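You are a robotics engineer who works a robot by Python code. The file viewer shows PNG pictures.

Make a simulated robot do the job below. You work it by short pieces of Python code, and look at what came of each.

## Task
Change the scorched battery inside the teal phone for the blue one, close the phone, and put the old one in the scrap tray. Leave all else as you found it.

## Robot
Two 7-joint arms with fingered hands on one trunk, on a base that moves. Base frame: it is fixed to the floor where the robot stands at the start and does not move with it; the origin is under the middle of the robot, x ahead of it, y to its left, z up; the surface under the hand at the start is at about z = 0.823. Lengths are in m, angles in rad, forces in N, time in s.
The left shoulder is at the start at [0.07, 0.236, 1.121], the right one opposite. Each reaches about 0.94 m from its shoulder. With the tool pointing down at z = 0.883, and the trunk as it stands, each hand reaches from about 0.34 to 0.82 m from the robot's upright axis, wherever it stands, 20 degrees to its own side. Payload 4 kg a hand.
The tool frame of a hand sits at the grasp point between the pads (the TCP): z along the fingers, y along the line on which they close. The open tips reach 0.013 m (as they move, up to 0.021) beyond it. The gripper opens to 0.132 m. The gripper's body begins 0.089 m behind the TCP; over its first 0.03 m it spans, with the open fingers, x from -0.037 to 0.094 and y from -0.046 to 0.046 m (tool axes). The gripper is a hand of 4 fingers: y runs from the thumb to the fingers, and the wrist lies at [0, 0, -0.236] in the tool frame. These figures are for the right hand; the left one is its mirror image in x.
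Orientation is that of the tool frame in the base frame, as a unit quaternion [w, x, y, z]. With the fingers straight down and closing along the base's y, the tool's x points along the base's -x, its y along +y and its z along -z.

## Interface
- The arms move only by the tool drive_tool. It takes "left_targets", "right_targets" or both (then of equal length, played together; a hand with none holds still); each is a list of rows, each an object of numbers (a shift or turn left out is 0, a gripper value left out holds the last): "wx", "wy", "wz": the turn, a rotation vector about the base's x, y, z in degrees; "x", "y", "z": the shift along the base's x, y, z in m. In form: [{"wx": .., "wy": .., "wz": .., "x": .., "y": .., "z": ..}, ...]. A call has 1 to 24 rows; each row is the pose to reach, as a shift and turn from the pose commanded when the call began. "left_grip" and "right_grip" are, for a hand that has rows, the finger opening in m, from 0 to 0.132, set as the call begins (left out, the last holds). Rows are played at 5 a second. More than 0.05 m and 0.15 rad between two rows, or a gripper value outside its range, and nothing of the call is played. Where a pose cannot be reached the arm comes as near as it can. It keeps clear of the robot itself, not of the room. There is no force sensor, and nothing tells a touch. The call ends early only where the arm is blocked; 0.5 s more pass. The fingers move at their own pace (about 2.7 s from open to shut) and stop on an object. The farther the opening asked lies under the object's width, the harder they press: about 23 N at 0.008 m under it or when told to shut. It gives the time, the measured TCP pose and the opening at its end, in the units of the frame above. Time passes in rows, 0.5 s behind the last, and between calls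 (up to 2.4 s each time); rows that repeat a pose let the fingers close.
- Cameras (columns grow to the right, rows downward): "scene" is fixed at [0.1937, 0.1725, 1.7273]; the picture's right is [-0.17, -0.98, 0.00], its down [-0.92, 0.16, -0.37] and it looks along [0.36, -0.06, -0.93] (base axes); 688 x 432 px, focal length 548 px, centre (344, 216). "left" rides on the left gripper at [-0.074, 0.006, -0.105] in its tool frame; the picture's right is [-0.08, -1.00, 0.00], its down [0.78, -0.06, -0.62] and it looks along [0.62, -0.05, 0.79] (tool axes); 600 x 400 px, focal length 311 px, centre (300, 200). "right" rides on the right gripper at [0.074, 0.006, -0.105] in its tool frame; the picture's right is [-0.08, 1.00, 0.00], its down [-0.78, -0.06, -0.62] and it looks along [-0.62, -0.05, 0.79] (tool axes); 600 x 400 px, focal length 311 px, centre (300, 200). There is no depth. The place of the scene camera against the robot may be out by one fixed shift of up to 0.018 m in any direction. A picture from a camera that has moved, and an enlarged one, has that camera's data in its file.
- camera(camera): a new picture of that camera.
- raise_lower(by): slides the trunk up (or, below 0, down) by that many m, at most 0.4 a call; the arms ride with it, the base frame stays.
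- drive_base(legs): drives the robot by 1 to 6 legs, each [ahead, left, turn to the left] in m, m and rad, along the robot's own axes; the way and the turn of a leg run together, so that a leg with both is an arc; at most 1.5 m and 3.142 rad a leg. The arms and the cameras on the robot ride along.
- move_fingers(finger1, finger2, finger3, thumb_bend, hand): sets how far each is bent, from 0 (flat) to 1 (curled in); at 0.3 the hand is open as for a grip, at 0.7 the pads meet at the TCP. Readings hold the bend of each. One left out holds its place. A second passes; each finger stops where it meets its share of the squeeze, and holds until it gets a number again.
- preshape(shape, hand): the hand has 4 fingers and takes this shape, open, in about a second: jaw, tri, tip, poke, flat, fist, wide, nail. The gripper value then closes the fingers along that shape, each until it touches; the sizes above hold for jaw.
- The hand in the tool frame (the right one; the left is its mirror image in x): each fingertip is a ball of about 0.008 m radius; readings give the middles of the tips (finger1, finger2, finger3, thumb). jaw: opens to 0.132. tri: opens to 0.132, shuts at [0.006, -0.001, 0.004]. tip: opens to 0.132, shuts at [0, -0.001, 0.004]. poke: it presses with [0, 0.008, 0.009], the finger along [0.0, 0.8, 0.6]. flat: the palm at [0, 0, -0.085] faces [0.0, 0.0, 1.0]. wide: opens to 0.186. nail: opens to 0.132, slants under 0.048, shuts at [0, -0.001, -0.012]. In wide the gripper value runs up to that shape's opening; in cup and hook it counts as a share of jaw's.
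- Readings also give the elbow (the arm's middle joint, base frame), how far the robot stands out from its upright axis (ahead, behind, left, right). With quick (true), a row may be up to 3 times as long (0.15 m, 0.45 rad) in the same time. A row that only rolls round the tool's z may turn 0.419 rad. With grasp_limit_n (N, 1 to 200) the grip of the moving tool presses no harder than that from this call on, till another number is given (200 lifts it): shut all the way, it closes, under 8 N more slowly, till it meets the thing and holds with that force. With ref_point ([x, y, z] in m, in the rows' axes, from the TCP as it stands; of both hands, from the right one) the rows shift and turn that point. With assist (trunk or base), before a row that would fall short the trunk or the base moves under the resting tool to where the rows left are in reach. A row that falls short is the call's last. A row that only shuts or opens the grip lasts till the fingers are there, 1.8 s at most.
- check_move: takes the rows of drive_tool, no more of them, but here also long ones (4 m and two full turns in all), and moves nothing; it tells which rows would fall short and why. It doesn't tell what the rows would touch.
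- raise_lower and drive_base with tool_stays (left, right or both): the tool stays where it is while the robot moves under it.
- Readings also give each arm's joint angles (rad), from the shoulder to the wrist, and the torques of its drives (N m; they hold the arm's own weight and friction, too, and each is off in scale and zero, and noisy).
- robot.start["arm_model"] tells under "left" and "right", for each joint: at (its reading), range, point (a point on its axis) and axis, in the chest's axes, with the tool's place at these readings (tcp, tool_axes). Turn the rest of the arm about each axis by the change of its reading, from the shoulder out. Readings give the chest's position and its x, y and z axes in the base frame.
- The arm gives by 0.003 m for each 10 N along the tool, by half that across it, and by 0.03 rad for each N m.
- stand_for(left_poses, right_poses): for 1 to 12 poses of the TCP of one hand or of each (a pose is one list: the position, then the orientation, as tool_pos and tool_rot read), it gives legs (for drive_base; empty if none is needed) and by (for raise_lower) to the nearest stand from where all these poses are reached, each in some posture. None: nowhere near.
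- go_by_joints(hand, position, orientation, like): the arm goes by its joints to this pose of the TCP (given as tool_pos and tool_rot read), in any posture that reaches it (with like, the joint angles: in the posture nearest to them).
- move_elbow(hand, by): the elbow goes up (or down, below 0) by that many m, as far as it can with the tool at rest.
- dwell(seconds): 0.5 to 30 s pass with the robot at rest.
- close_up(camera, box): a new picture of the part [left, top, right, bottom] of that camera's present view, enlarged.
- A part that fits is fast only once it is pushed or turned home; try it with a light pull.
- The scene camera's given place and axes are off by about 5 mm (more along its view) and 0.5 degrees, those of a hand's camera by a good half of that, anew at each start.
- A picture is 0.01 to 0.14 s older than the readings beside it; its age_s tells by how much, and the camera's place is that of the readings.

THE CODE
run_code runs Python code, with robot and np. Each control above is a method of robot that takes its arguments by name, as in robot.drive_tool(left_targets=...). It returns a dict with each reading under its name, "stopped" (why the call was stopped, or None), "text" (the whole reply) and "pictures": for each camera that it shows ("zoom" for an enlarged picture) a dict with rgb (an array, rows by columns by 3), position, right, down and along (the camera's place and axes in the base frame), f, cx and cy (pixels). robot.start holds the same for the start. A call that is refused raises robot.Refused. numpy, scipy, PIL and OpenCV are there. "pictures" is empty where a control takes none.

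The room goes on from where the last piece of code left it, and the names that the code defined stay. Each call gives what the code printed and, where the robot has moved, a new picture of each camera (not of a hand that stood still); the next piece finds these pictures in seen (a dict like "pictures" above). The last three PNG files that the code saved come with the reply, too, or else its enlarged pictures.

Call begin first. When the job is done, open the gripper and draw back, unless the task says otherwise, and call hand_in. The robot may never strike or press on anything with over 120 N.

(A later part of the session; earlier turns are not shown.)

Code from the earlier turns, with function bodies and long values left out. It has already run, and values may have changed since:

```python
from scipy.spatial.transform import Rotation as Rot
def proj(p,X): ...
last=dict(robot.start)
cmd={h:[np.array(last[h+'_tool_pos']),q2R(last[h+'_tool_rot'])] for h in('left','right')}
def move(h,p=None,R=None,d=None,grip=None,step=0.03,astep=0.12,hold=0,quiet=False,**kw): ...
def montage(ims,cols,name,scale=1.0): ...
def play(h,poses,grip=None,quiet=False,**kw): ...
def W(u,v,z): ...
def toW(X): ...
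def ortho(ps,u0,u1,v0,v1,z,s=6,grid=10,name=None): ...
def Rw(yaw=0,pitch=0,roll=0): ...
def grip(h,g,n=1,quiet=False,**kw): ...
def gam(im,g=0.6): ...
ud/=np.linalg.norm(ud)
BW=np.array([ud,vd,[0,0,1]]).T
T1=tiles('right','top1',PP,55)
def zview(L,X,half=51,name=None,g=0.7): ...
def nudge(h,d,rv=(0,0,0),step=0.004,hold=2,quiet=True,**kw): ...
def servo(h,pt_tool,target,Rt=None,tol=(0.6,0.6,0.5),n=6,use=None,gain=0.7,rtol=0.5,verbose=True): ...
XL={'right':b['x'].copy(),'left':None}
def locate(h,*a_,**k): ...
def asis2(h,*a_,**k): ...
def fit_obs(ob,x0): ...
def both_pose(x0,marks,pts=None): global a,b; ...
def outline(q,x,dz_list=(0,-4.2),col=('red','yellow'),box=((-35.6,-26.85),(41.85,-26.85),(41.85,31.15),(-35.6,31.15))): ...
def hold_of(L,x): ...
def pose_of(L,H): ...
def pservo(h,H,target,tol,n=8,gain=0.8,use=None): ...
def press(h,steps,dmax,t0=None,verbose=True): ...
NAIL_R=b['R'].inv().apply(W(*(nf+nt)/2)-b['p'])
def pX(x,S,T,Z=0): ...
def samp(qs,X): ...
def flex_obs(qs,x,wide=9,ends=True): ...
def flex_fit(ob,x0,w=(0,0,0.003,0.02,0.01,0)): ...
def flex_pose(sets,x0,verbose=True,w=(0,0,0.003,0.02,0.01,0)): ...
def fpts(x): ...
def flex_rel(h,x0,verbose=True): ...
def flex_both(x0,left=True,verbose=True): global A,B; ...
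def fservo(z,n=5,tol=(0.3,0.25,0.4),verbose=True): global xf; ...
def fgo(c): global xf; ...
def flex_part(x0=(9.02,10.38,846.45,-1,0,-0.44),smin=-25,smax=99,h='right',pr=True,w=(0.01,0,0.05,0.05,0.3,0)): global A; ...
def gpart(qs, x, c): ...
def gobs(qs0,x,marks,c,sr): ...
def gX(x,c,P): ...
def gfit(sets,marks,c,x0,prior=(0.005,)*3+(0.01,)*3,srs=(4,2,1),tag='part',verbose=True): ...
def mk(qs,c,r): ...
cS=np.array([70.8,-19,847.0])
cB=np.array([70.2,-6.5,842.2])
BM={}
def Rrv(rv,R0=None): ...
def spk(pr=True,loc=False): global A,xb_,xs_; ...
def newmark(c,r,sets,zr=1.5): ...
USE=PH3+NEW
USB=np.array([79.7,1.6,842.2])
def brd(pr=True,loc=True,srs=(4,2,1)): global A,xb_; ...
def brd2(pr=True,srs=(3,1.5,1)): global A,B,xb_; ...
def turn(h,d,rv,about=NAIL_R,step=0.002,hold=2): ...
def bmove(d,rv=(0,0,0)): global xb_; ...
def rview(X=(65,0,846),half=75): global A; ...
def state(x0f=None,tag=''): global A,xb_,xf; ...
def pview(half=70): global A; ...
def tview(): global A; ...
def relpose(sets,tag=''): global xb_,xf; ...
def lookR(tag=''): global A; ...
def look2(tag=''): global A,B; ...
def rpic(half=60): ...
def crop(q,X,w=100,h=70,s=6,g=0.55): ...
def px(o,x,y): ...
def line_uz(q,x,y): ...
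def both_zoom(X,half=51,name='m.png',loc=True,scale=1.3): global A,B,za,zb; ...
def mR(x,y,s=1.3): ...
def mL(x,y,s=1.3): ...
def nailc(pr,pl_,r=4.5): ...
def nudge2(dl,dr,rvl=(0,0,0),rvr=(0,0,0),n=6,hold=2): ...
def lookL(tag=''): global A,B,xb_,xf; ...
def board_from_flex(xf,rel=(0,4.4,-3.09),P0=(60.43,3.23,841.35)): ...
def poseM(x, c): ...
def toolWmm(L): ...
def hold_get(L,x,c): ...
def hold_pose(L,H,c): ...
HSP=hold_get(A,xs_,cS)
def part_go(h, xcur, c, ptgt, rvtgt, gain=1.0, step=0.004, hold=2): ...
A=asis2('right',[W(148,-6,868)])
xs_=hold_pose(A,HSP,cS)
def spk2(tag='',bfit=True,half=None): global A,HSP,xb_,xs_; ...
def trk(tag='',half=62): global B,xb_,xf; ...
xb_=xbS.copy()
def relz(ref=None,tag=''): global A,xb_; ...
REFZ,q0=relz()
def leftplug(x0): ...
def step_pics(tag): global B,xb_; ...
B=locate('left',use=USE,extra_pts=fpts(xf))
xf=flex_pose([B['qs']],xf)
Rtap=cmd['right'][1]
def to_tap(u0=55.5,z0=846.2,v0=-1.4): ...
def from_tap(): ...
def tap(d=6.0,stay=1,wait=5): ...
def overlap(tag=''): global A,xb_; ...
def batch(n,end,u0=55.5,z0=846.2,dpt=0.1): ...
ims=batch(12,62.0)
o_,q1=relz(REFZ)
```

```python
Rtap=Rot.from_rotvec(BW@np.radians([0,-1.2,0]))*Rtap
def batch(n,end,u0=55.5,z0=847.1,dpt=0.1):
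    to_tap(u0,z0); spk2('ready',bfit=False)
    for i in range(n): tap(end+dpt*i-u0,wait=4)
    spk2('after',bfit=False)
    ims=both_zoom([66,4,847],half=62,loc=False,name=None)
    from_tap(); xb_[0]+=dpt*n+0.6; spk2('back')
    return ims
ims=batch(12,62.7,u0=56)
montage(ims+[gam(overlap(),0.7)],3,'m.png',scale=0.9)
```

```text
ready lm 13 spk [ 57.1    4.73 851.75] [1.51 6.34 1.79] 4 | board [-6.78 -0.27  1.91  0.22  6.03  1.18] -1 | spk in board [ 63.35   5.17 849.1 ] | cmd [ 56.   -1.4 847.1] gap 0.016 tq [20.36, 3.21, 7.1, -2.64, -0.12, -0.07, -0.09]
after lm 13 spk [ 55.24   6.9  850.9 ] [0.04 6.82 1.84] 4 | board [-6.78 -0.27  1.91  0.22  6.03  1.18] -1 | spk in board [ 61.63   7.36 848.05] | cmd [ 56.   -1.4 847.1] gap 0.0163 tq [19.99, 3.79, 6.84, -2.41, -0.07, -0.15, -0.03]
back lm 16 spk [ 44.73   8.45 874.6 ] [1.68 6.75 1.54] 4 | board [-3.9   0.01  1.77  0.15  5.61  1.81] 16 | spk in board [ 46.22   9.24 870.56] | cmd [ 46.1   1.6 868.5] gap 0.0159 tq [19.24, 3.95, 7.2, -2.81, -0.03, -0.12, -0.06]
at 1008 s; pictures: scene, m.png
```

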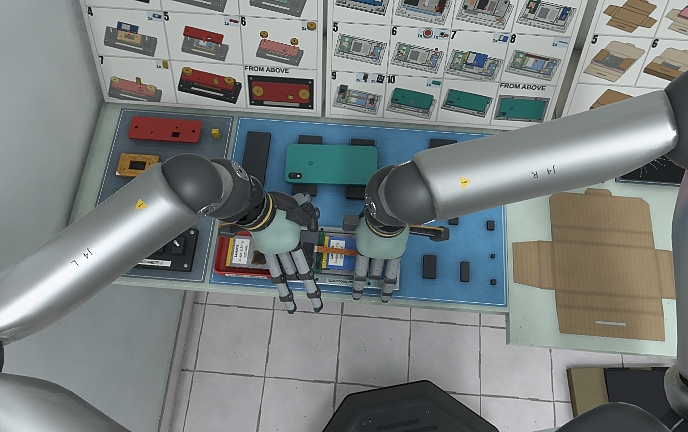

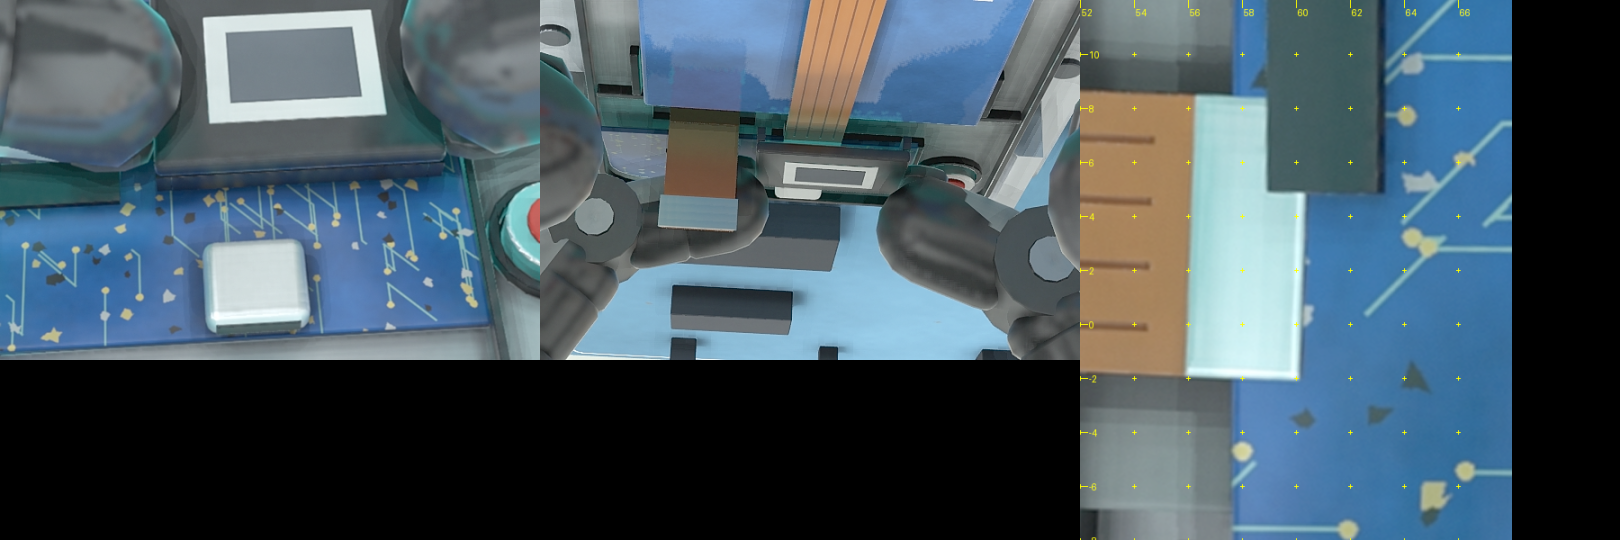

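```python
print(np.round(HSP[0],2))
ims=batch(12,64.2,u0=57.5,z0=847.0,dpt=0.11); print(np.round(HSP[0],2))
montage(ims+[gam(overlap(),0.7)],3,'m.png',scale=0.9)
```

```text
[-4.57 -2.86 -4.3 ]
ready lm 13 spk [ 56.62   5.4  850.81] [1.57 6.86 1.79] 4 | board [-3.9   0.01  1.77  0.15  5.61  1.81] -1 | spk in board [ 60.28   5.71 848.05] | cmd [ 57.5  -1.4 847. ] gap 0.0158 tq [20.19, 3.42, 7.28, -2.29, -0.06, -0.09, -0.1]
after lm 13 spk [ 57.54   5.28 850.84] [1.24 7.   1.8 ] 4 | board [-3.9   0.01  1.77  0.15  5.61  1.81] -1 | spk in board [ 61.18   5.56 848.17] | cmd [ 57.5  -1.4 847. ] gap 0.0159 tq [19.63, 3.36, 6.99, -2.49, -0.09, -0.08, -0.07]
back lm 18 spk [ 45.02   7.22 874.22] [1.49 6.8  1.57] 4 | board [-0.13  0.12  0.21 -0.03 -0.1   0.38] 19 | spk in board [ 45.3    7.24 874.06] | cmd [ 46.1   1.6 868.5] gap 0.0159 tq [19.75, 3.42, 7.14, -2.97, 0.0, -0.1, -0.08]
[-4.59 -2.87 -4.33]
at 1033 s; pictures: scene, m.png
```

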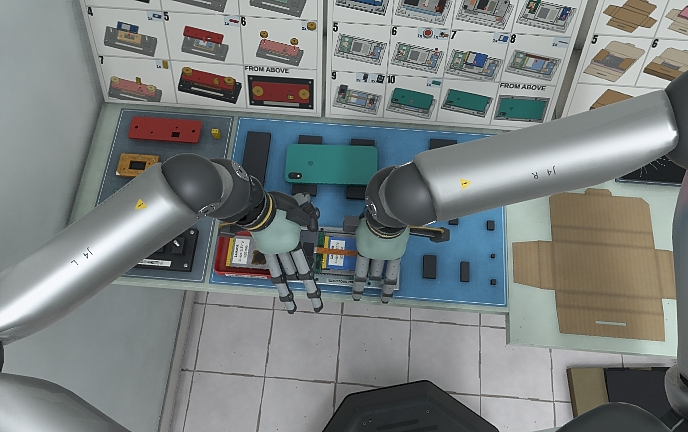

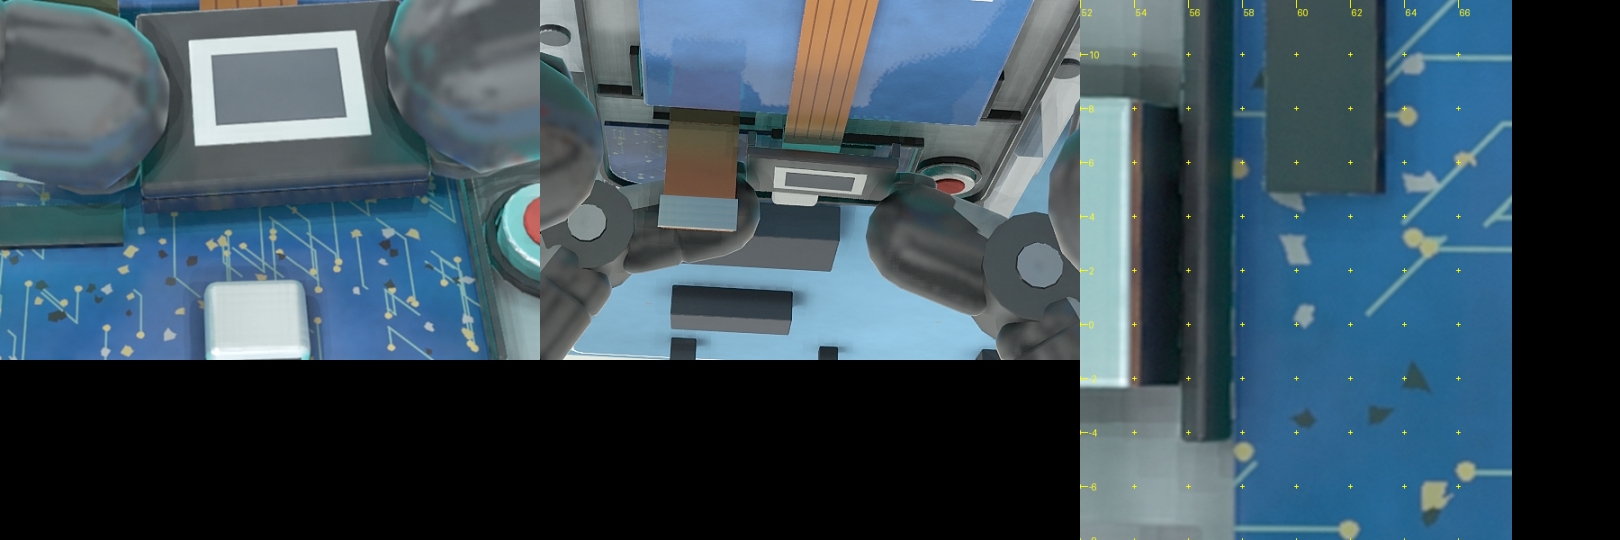

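```python
XLsave=XL['right'].copy()
part_go('right',xs_,cS,[148.5,-5.5,874],[0,0.3,0.6],step=0.012,hold=0)
A=asis2('right',[]); xs_=hold_pose(A,HSP,cS)
part_go('right',xs_,cS,[148.5,-5.5,843],[0,0.3,0.6],step=0.006,hold=2)
A=asis2('right',[]); xs_=hold_pose(A,HSP,cS); n=spk()
part_go('right',xs_,cS,[148.5,-5.5,839.8],[0,0.3,0.6],step=0.001,hold=2)
A=asis2('right',[]); xs_=hold_pose(A,HSP,cS); n=spk()
zview(A,W(148,-6,837),half=80,name='r.png');
```

```text
speaker [77.46 15.72 -2.41 -4.81  0.12  0.18] n 4 good 4 med 0.013
  nail in speaker frame [ 4.27 -2.45 -1.23] cmd [149.2 -11.5 839.1] tq 18.81
speaker [75.89 13.35 -6.79  1.88  0.64  0.7 ] n 4 good 4 med 0.009
  nail in speaker frame [ 4.38 -2.04 -0.79] cmd [149.5 -13.3 834. ] tq 17.83
at 1039 s; pictures: scene, right, r.png
```

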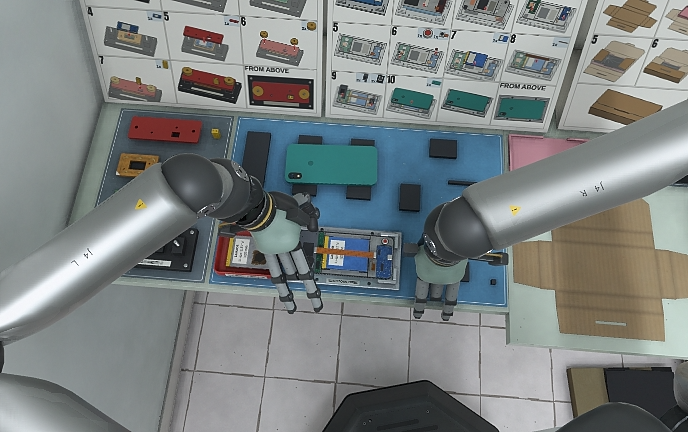

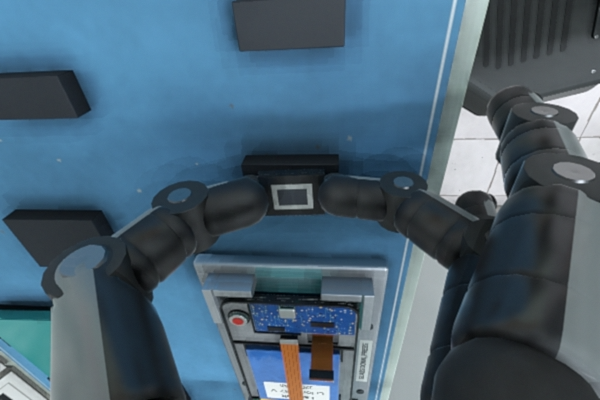

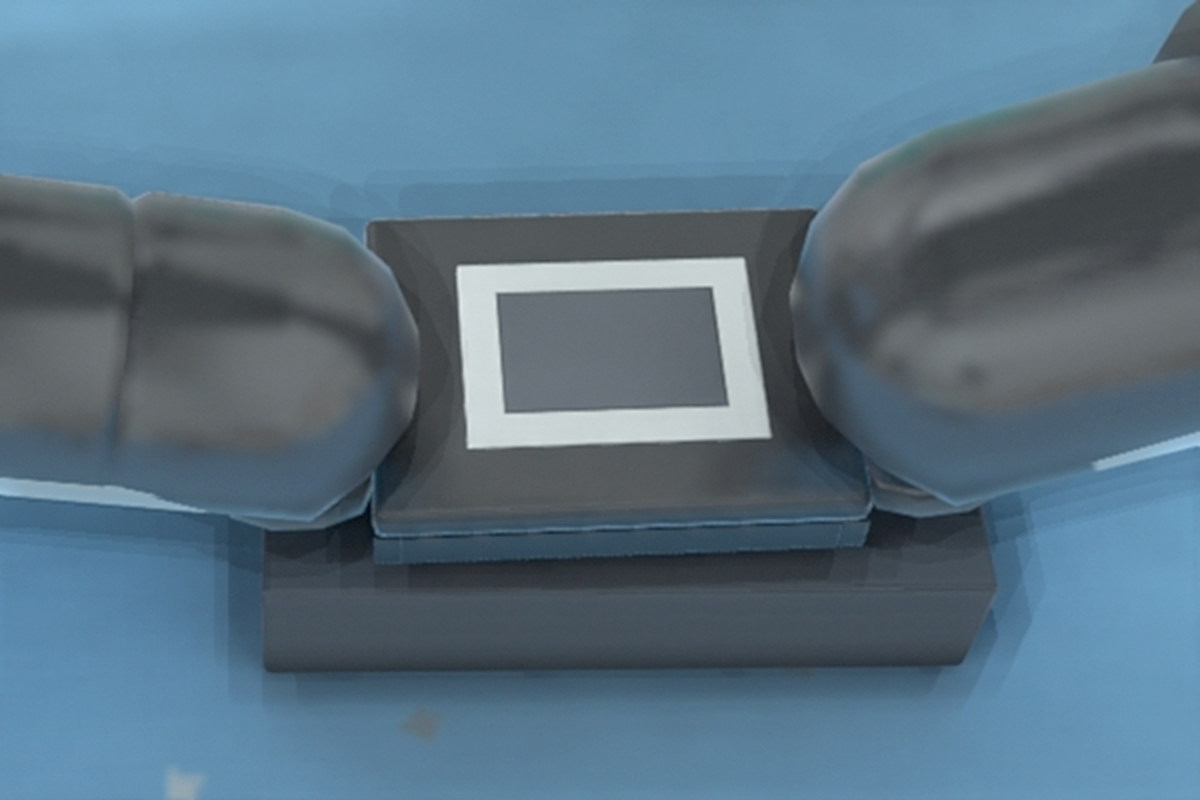

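```python
rv=np.degrees(BW.T@(cmd['right'][1]*Rw(90).inv()).as_rotvec()); print('hand rot',rv)
turn('right',[1.2,0.5,0],(0.6-rv[0],0,0),step=0.001)
A=asis2('right',[]); xs_=hold_pose(A,HSP,cS); n=spk()
nudge('right',[0,0,-8.9-xs_[2]],step=0.0007,hold=2)
A=asis2('right',[]); xs_=hold_pose(A,HSP,cS); n=spk()
zview(A,W(148,-6,837),half=80,name='r.png');
```

```text
hand rot [ 5.5278 -1.8985  0.6628]
speaker [78.79 12.23 -9.07  2.94  1.04  0.97] n 4 good 4 med 0.005
  nail in speaker frame [ 4.43 -0.64 -0.31] cmd [150.7 -13.1 834.1] tq 18.97
speaker [78.69 12.42 -8.99  3.01  1.03  0.94] n 4 good 4 med 0.005
  nail in speaker frame [ 4.43 -0.64 -0.3 ] cmd [150.7 -13.1 834.3] tq 18.92
at 1041 s; pictures: scene, right, r.png
```

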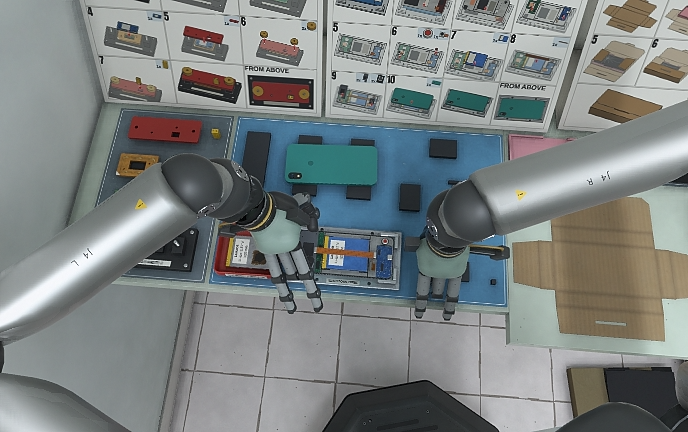

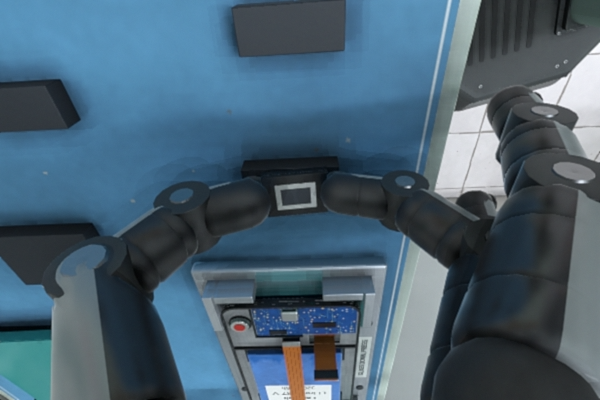

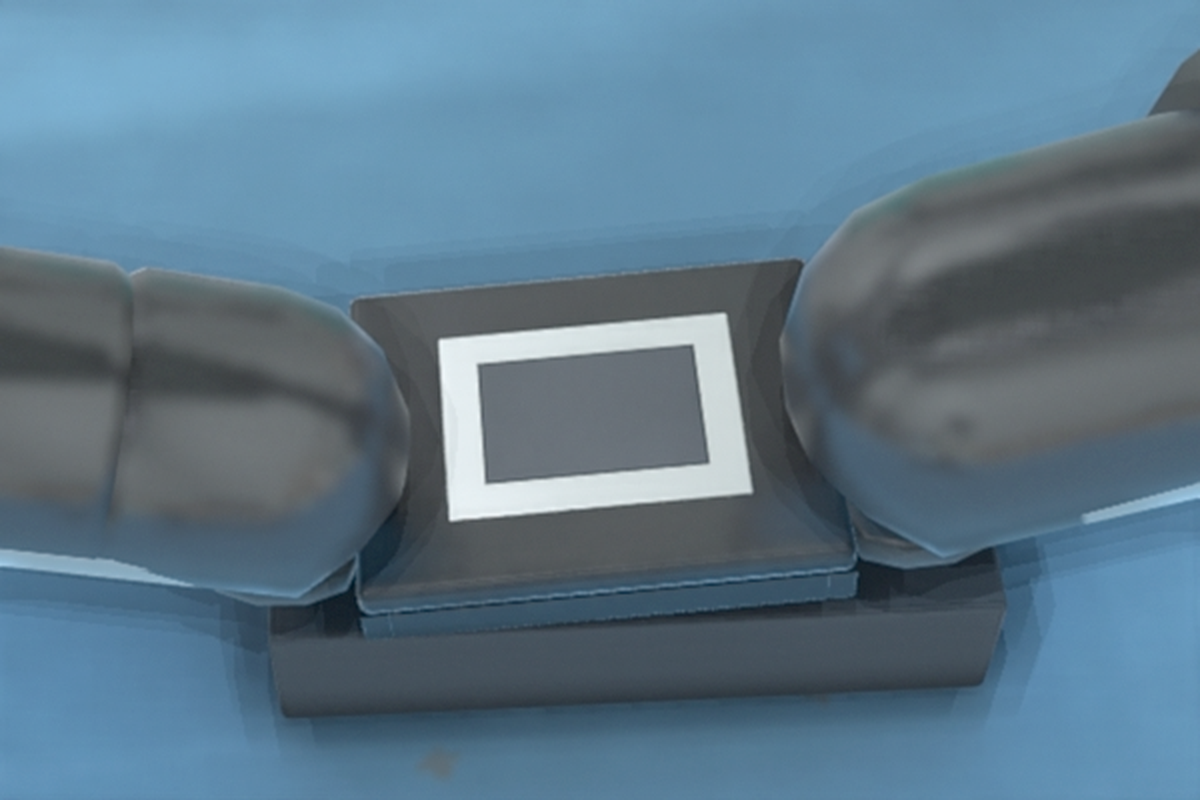

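```python
nudge('right',[-1.5,0.8,0],step=0.001,hold=1)
nudge('right',[0,0,-1.0],step=0.0005,hold=2)
A=asis2('right',[]); xs_=hold_pose(A,HSP,cS); n=spk()
grip('right',0.031,6,grasp_limit_n=5)
nudge('right',[0,0,10],step=0.003,hold=1)
xs_[3:]=[0,0,0.8]; n=spk(); spkPark2=dict(cmd=[W(*(toW(cmd['right'][0])-[0,0,10])),cmd['right'][1]],x=xs_.copy(),n=n)
zview(A,W(148,-6,837),half=80,name='r.png');
nudge('right',[0,0,35],step=0.01,hold=0)
move('right',W(50,3,878),Rw(90),quiet=True,step=0.02,hold=3)
XL['right']=XLsave.copy()
xf=np.array([1.5,4,847.4,0,1.6,-1.5]); xb_=np.zeros(6)
A=locate('right',use=USE,extra_pts=fpts(xf)+[W(*l['c']) for l in BM.values()]); xf=flex_pose([A['qs']],xf); xb_=gfit([A['qs']],BM,cB,xb_,tag='board')
ortho(A['qs'],-60,95,-42,42,843,s=8,name='o.png');
```

```text
speaker [78.01 13.71 -8.69  2.63  1.12  0.88] n 4 good 4 med 0.006
  nail in speaker frame [ 4.4  -0.78 -0.3 ] cmd [149.2 -12.3 833.3] tq 18.98
right ask 0.031 gap 0.031 bend [0.02, 0.65, 0.0, 0.5] tips [[0.0221, 0.1011, -0.0096], [-0.0002, 0.0237, -0.0097], [-0.0227, 0.1026, -0.012], [-0.0001, -0.0252, -0.0113]]
speaker [78.14 15.09 -8.8  -0.62  0.43  0.49] n 4 good 4 med 0.006
  nail in speaker frame [ 3.79 -3.48  9.39] cmd [149.2 -12.3 843.3] tq 18.71
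right n 24 good 20 TCP(P) [ 53.68   6.32 877.08] minus reading [ 2.72  1.41 -1.12] rot [ 0.71 -0.54  0.11]
flex [  0.73   3.21 846.66  -0.03   1.79  -0.23] n 52 ends 2 rms 0.014 stations [-48, -46, -42, -36, -22, -14, 14, 22, 30, 36, 42, 46, 48]
board [-0.17  0.28  0.12 -0.15 -0.1   0.43] n 19 good 19 med 0.018
at 1049 s; pictures: scene, right, r.png, o.png
```

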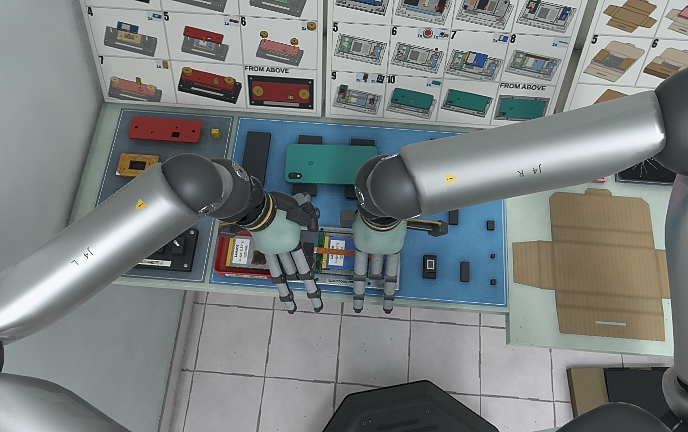

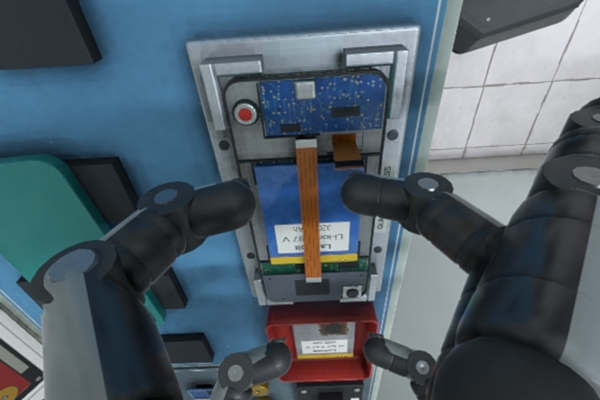

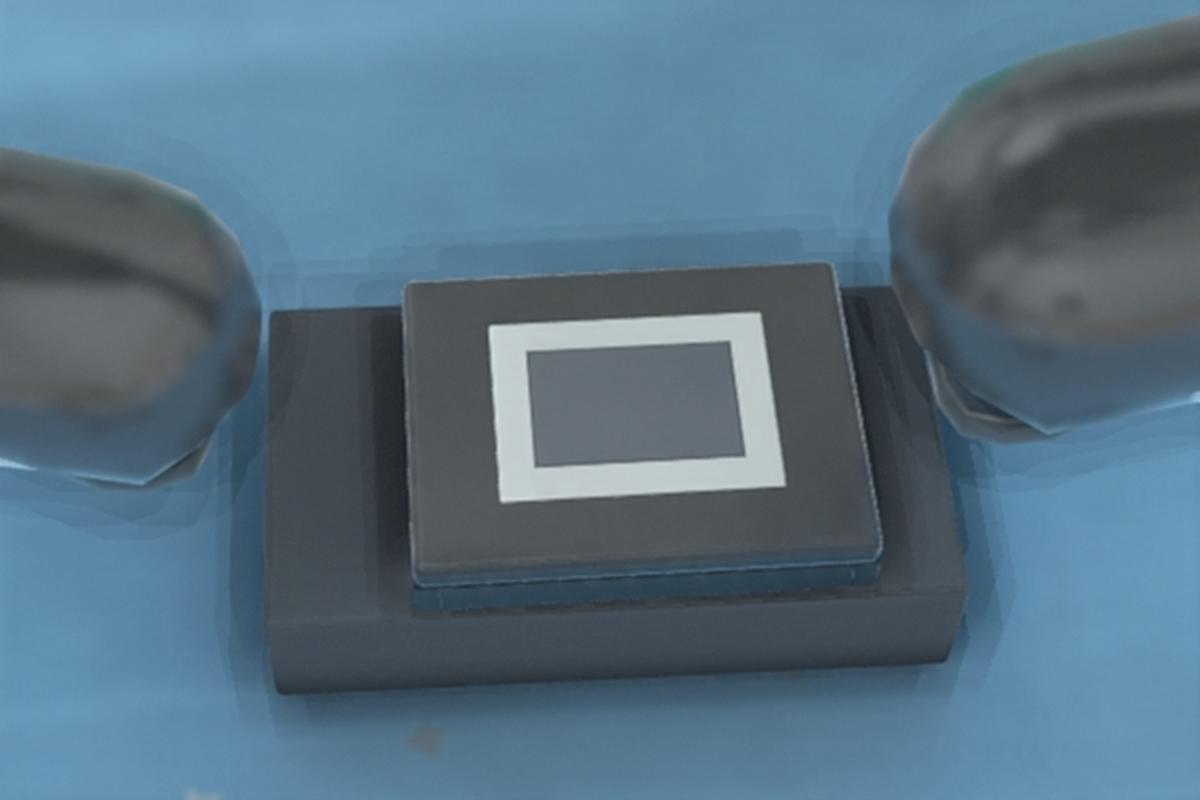

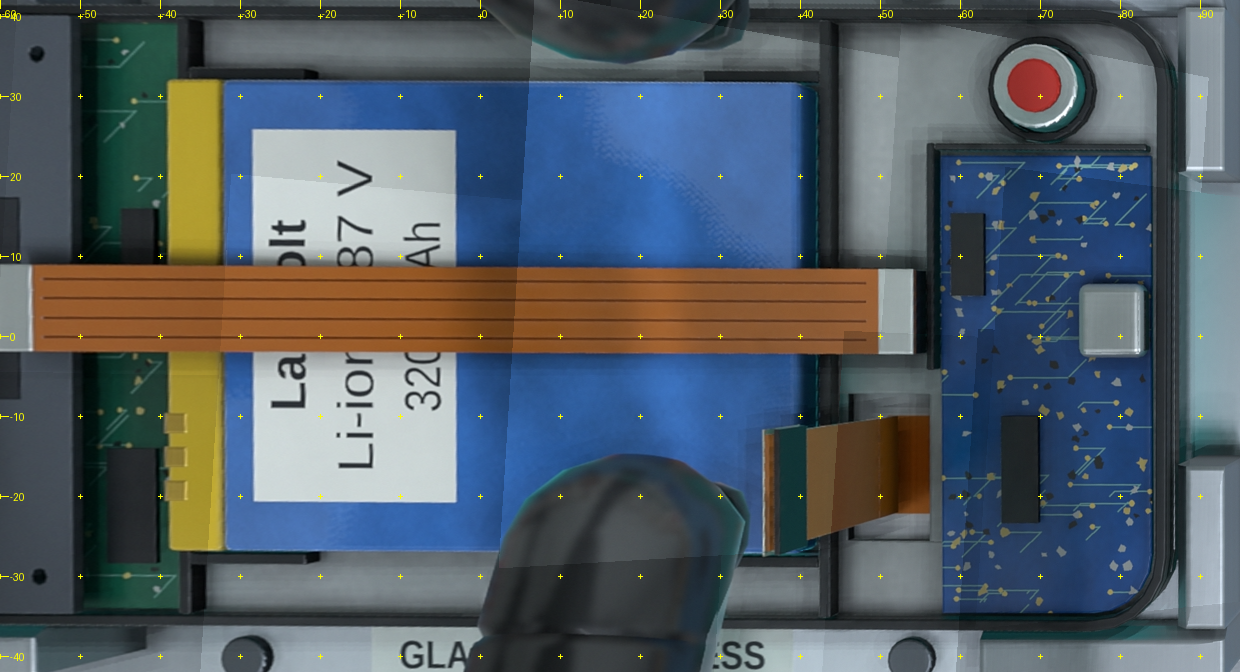

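```python
def board_meas(tag=''):
    global A,xb_
    A=locate('right',use=USE,extra_pts=[W(*l['c']) for l in BM.values()],verbose=False); xb_=gfit([A['qs']],BM,cB,xb_,tag=tag+' board')
xb_before=xb_.copy(); TOPB=A
grip('right',0.0,5,grasp_limit_n=5)
cur=toW(A['p']+A['R'].apply(NAIL_R))
nudge('right',np.array([69.3,-4.5,868])-cur,step=0.008,hold=0)
nudge('right',[0,0,-18],step=0.005,hold=2)
A=servo('right',NAIL_R,[69.3,-4.5,846],None,tol=(0.9,0.9,0.9),n=2,use=USE)
t0=press('right',[2,2,1.5,1.5,1.5,1.5,1.5,1.5],4.5)
both_zoom([66,-4,845],half=60);
```

```text
right ask 0.0 gap 0.0 bend [0.12, 0.76, 0.12, 0.88] tips [[0.0227, 0.0907, -0.0028], [-0.0005, 0.0036, -0.0106], [-0.0228, 0.0914, -0.003], [-0.0002, -0.0084, -0.0119]]
 servo [ 70.2   -3.22 850.01] rot err [0. 0. 0.] cmd [ 66.5  -8.9 846.1]
 servo [ 70.23  -4.31 846.79] rot err [0. 0. 0.] cmd [ 65.9  -9.8 843. ]
 servo [ 69.39  -3.53 845.98] rot err [0. 0. 0.] cmd [ 65.2  -9.8 842.4]
 cmd z 840.4 read z 841.0 torque drop -0.87 thumb [-0.0002, -0.0084, -0.0119]
 cmd z 838.4 read z 841.5 torque drop 1.0 thumb [0.0005, -0.0096, -0.014]
 cmd z 836.9 read z 841.2 torque drop 2.15 thumb [0.0005, -0.0096, -0.014]
 cmd z 835.4 read z 839.9 torque drop 2.99 thumb [0.0005, -0.0096, -0.014]
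 cmd z 833.9 read z 839.5 torque drop 4.37 thumb [-0.0006, -0.0088, -0.0138]
 cmd z 832.4 read z 839.2 torque drop 5.13 thumb [-0.0006, -0.0088, -0.0138]
at 1059 s; pictures: scene, right, m.png
```

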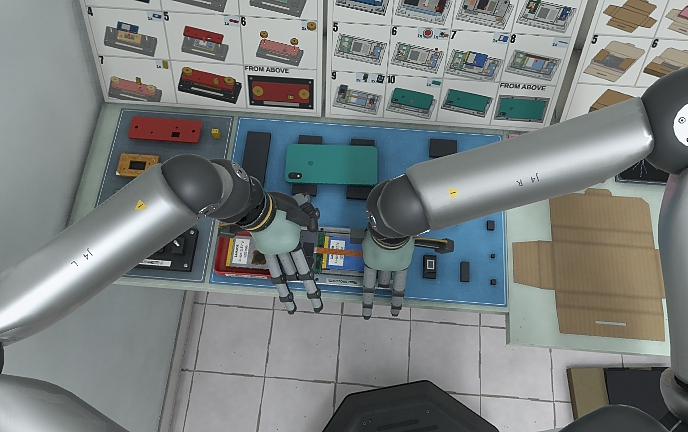

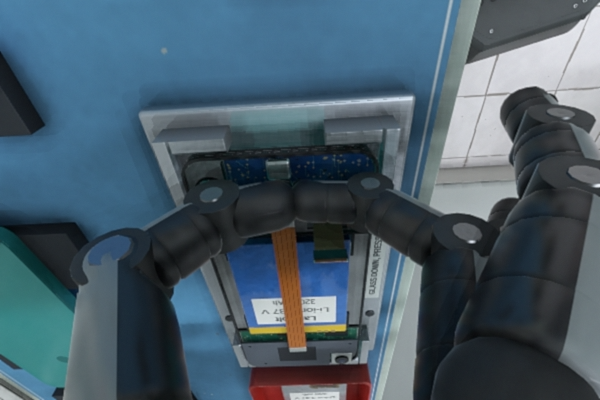

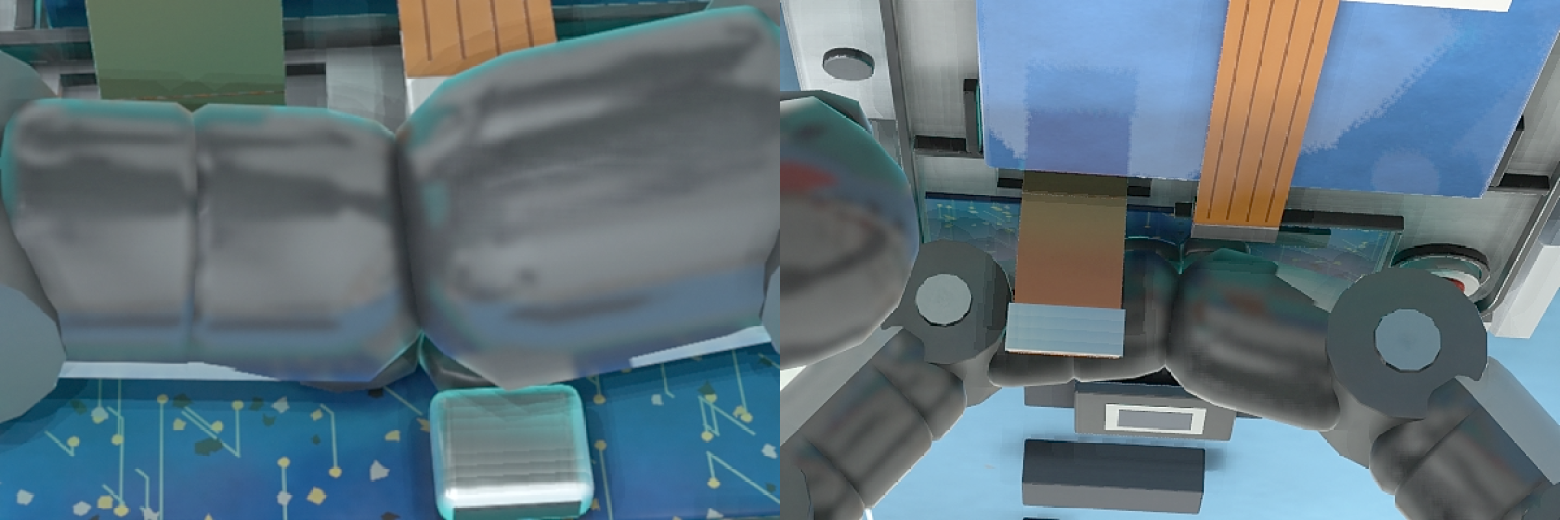

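```python
nudge('right',[0,0,12],step=0.002,hold=0)
nudge('right',[0,0,28],step=0.008,hold=0)
grip('right',0.031,3,quiet=True)
move('right',W(50,3,878),Rw(90),quiet=True,step=0.02,hold=3)
board_meas('after press'); print('before',np.round(xb_before,2))
xf=flex_pose([locate('right',use=USE,extra_pts=fpts(xf))['qs']],xf)
o1=ortho(A['qs'],52,90,-40,28,842.2,s=12,grid=0); o0=ortho(TOPB['qs'],52,90,-40,28,842.2,s=12,grid=0)
T1q=T1['qs'] if isinstance(T1,dict) and 'qs' in T1 else T1
o2=ortho(T1q,52,90,-40,28,842.2,s=12,grid=0)
montage([gam(o0,0.7),gam(o1,0.7),gam(o2,0.7)],3,'m.png')
```

```text
after press board [-0.03  0.27  0.18 -0.15 -0.09  0.13] n 19 good 19 med 0.016
before [-0.17  0.28  0.12 -0.15 -0.1   0.43]
right n 24 good 20 TCP(P) [ 55.73   5.16 880.15] minus reading [3.14 1.38 1.35] rot [ 0.69 -0.61  0.13]
flex [  0.73   3.21 846.67  -0.08   1.81  -0.22] n 52 ends 2 rms 0.014 stations [-48, -46, -42, -36, -22, -14, 14, 22, 30, 36, 42, 46, 48]
at 1064 s; pictures: scene, right, m.png
```

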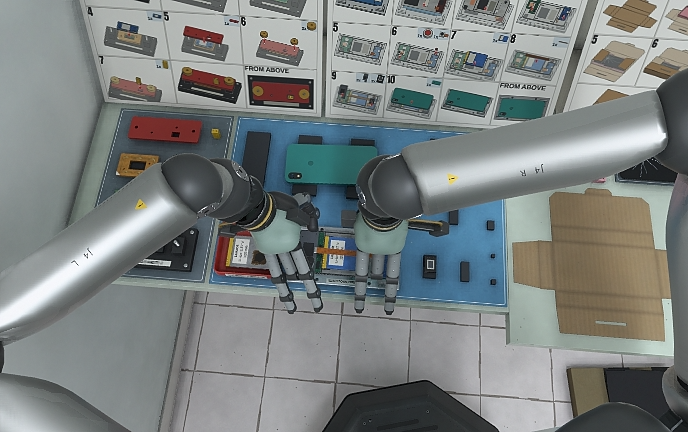

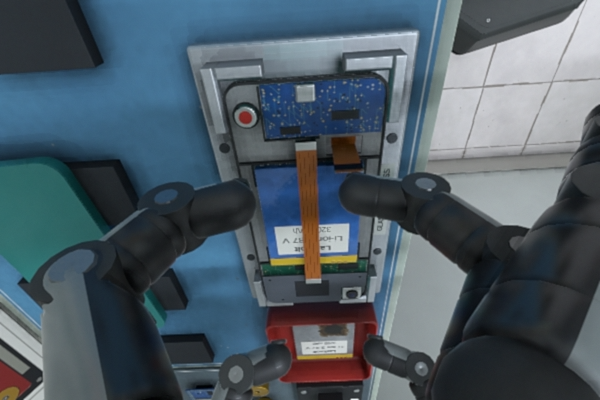

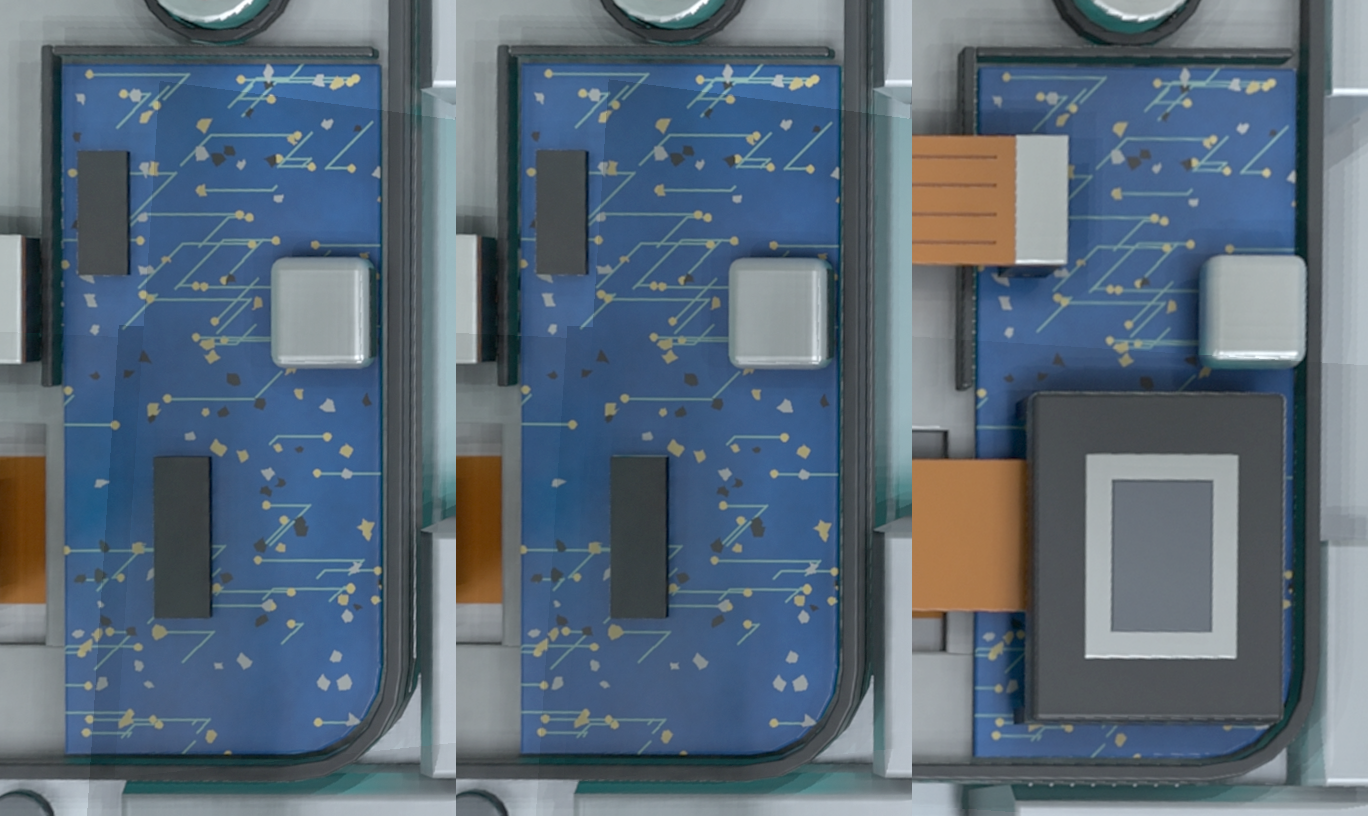

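```python
xb_pressed=xb_.copy()
grip('right',0.013,4,quiet=True,grasp_limit_n=3)
cur=toW(A['p']+A['R'].apply(NAIL_R))
nudge('right',USB+[-0.3,0.2,14]-cur,step=0.008,hold=1)
A=servo('right',NAIL_R,USB+[-0.3,0.2,4],None,tol=(0.9,0.8,0.8),n=2,use=USE)
A=servo('right',NAIL_R,USB+[-0.3,0.2,1.2],None,tol=(1.0,0.9,0.45),n=2,use=USE)
grip('right',0.0,7,grasp_limit_n=3)
def pullview(tag):
    global A,B
    pts=[W(*l['c']) for l in BM.values()]
    A=locate('right',use=USE,extra_pts=pts,verbose=False); B=locate('left',use=USE,extra_pts=pts,verbose=False)
    x=gfit([A['qs'],B['qs']],BM,cB,np.zeros(6),tag=tag+' board',srs=(3,1.5,1))
    print('   nail',np.round(toW(A['p']+A['R'].apply(NAIL_R)),2),'cmd',np.round(toW(cmd['right'][0]),1),'gap',last['right_finger_gap'],'tq',last['right_joint torques'][0],'left cam corr',np.round(BW.T@B['x'][:3]*1000,2),np.round(np.degrees(BW.T@B['x'][3:]),2))
    z=robot.close_up(camera='left',box=bxL)['pictures']['zoom']; return gam(z['rgb'],0.7)
B=locate('left',use=USE,verbose=False); u_,v_=proj(B['qs'][0],W(72,0,843)); bxL=[int(u_-66),int(v_-44),int(u_+66),int(v_+44)]
ims=[pullview('pinched')]
nudge('right',[0,0,2.2],step=0.0007,hold=2); ims.append(pullview('pulled'))
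montage(ims,2,'m.png',scale=1.3)
```

```text
servo [ 77.84   3.55 855.05] rot err [0. 0. 0.] cmd [ 75.   -2.4 852.1]
 servo [ 79.56   2.25 846.55] rot err [0. 0. 0.] cmd [ 76.1  -3.6 844.2]
 servo [ 79.54   2.24 846.54] rot err [0. 0. 0.] cmd [ 76.1  -3.6 844.2]
 servo [ 80.87   2.62 845.31] rot err [0. 0. 0.] cmd [ 76.1  -3.6 841.9]
 servo [ 79.81   2.31 844.01] rot err [0. 0. 0.] cmd [ 75.1  -4.2 840.6]
right ask 0.0 gap 0.0033 bend [0.14, 0.74, 0.13, 0.89] tips [[0.0229, 0.0906, -0.0042], [0.0001, 0.009, -0.0114], [-0.0228, 0.0914, -0.0035], [-0.0001, -0.0118, -0.0132]]
pinched board [-0.12  0.41  0.02  0.2  -0.33 -0.27] n 6 good 5 med 0.083
   nail [ 79.54   1.5  843.93] cmd [ 75.1  -4.2 840.6] gap 0.0033 tq 19.12 left cam corr [-4.15 -0.19 -3.5 ] [ 1.17 -0.77 -0.36]
pulled board [-0.17 -0.14  0.07 -0.05 -0.14 -0.67] n 5 good 4 med 0.057
   nail [ 79.53   1.53 844.31] cmd [ 75.1  -4.2 842.8] gap 0.0026 tq 20.14 left cam corr [-2.62  0.52 -2.29] [ 0.99  0.03 -0.4 ]
at 1073 s; pictures: scene, right, m.png
```

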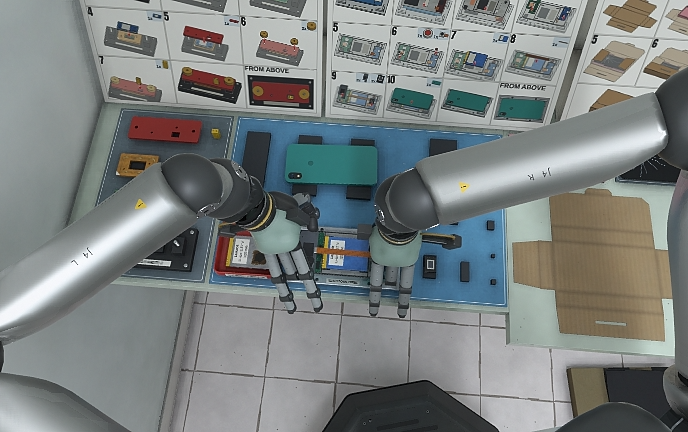

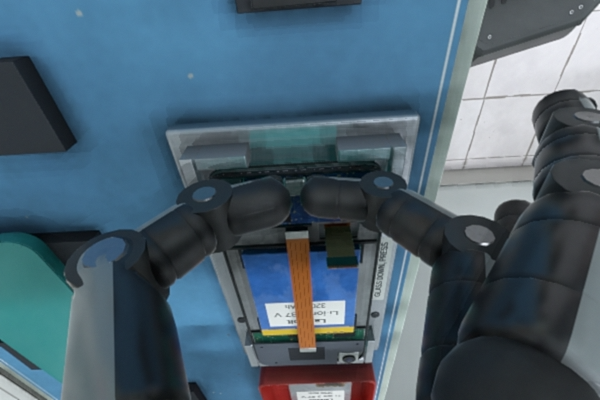

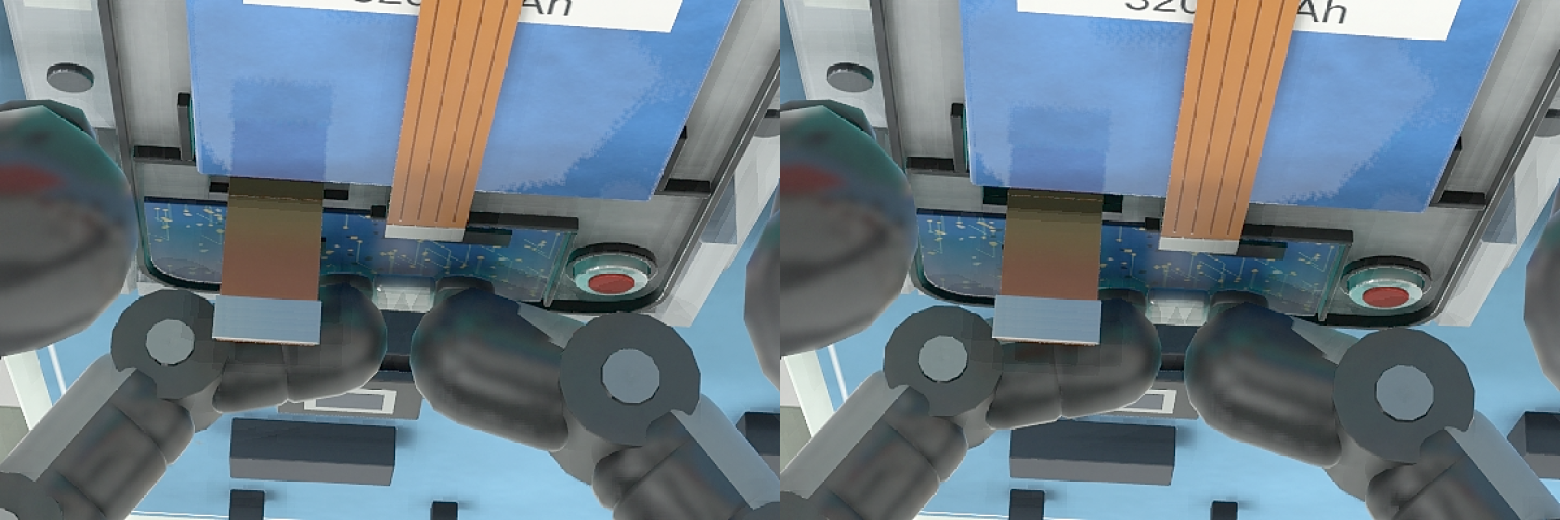

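```python
nudge('right',[0,0,-2.4],step=0.0007,hold=2); ims.append(pullview('down'))
grip('right',0.013,6,grasp_limit_n=3); ims.append(pullview('released'))
montage(ims,2,'m.png',scale=1.3)
nudge('right',[0,0,12],step=0.003,hold=0)
move('right',W(60,3,880),Rw(90),quiet=True,step=0.01,hold=2)
z=robot.close_up(camera='scene',box=[325,-0,445,75])['pictures']['zoom']; a_=z['rgb']
z=robot.close_up(camera='scene',box=[435,-0,555,75])['pictures']['zoom']
montage([a_,z['rgb']],2,'poster.png',scale=1.15)
```

```text
down board [-0.09  0.42  0.03  0.27 -0.45 -0.17] n 6 good 5 med 0.091
   nail [ 79.54   1.57 844.13] cmd [ 75.1  -4.2 840.4] gap 0.0027 tq 19.12 left cam corr [-4.02  0.27 -3.55] [ 1.19 -0.77 -0.42]
right ask 0.013 gap 0.0119 bend [0.14, 0.72, 0.13, 0.55] tips [[0.0229, 0.0906, -0.0042], [0.0, 0.0127, -0.0118], [-0.0228, 0.0914, -0.0035], [0.0009, -0.0156, -0.0131]]
released board [-0.03  0.49 -0.05  0.4  -0.16  0.07] n 8 good 8 med 0.039
   nail [ 79.67   1.59 843.69] cmd [ 75.1  -4.2 840.4] gap 0.0119 tq 20.02 left cam corr [-4.01  0.25 -3.59] [ 1.18 -0.77 -0.38]
at 1079 s; pictures: scene, right, m.png, poster.png
```

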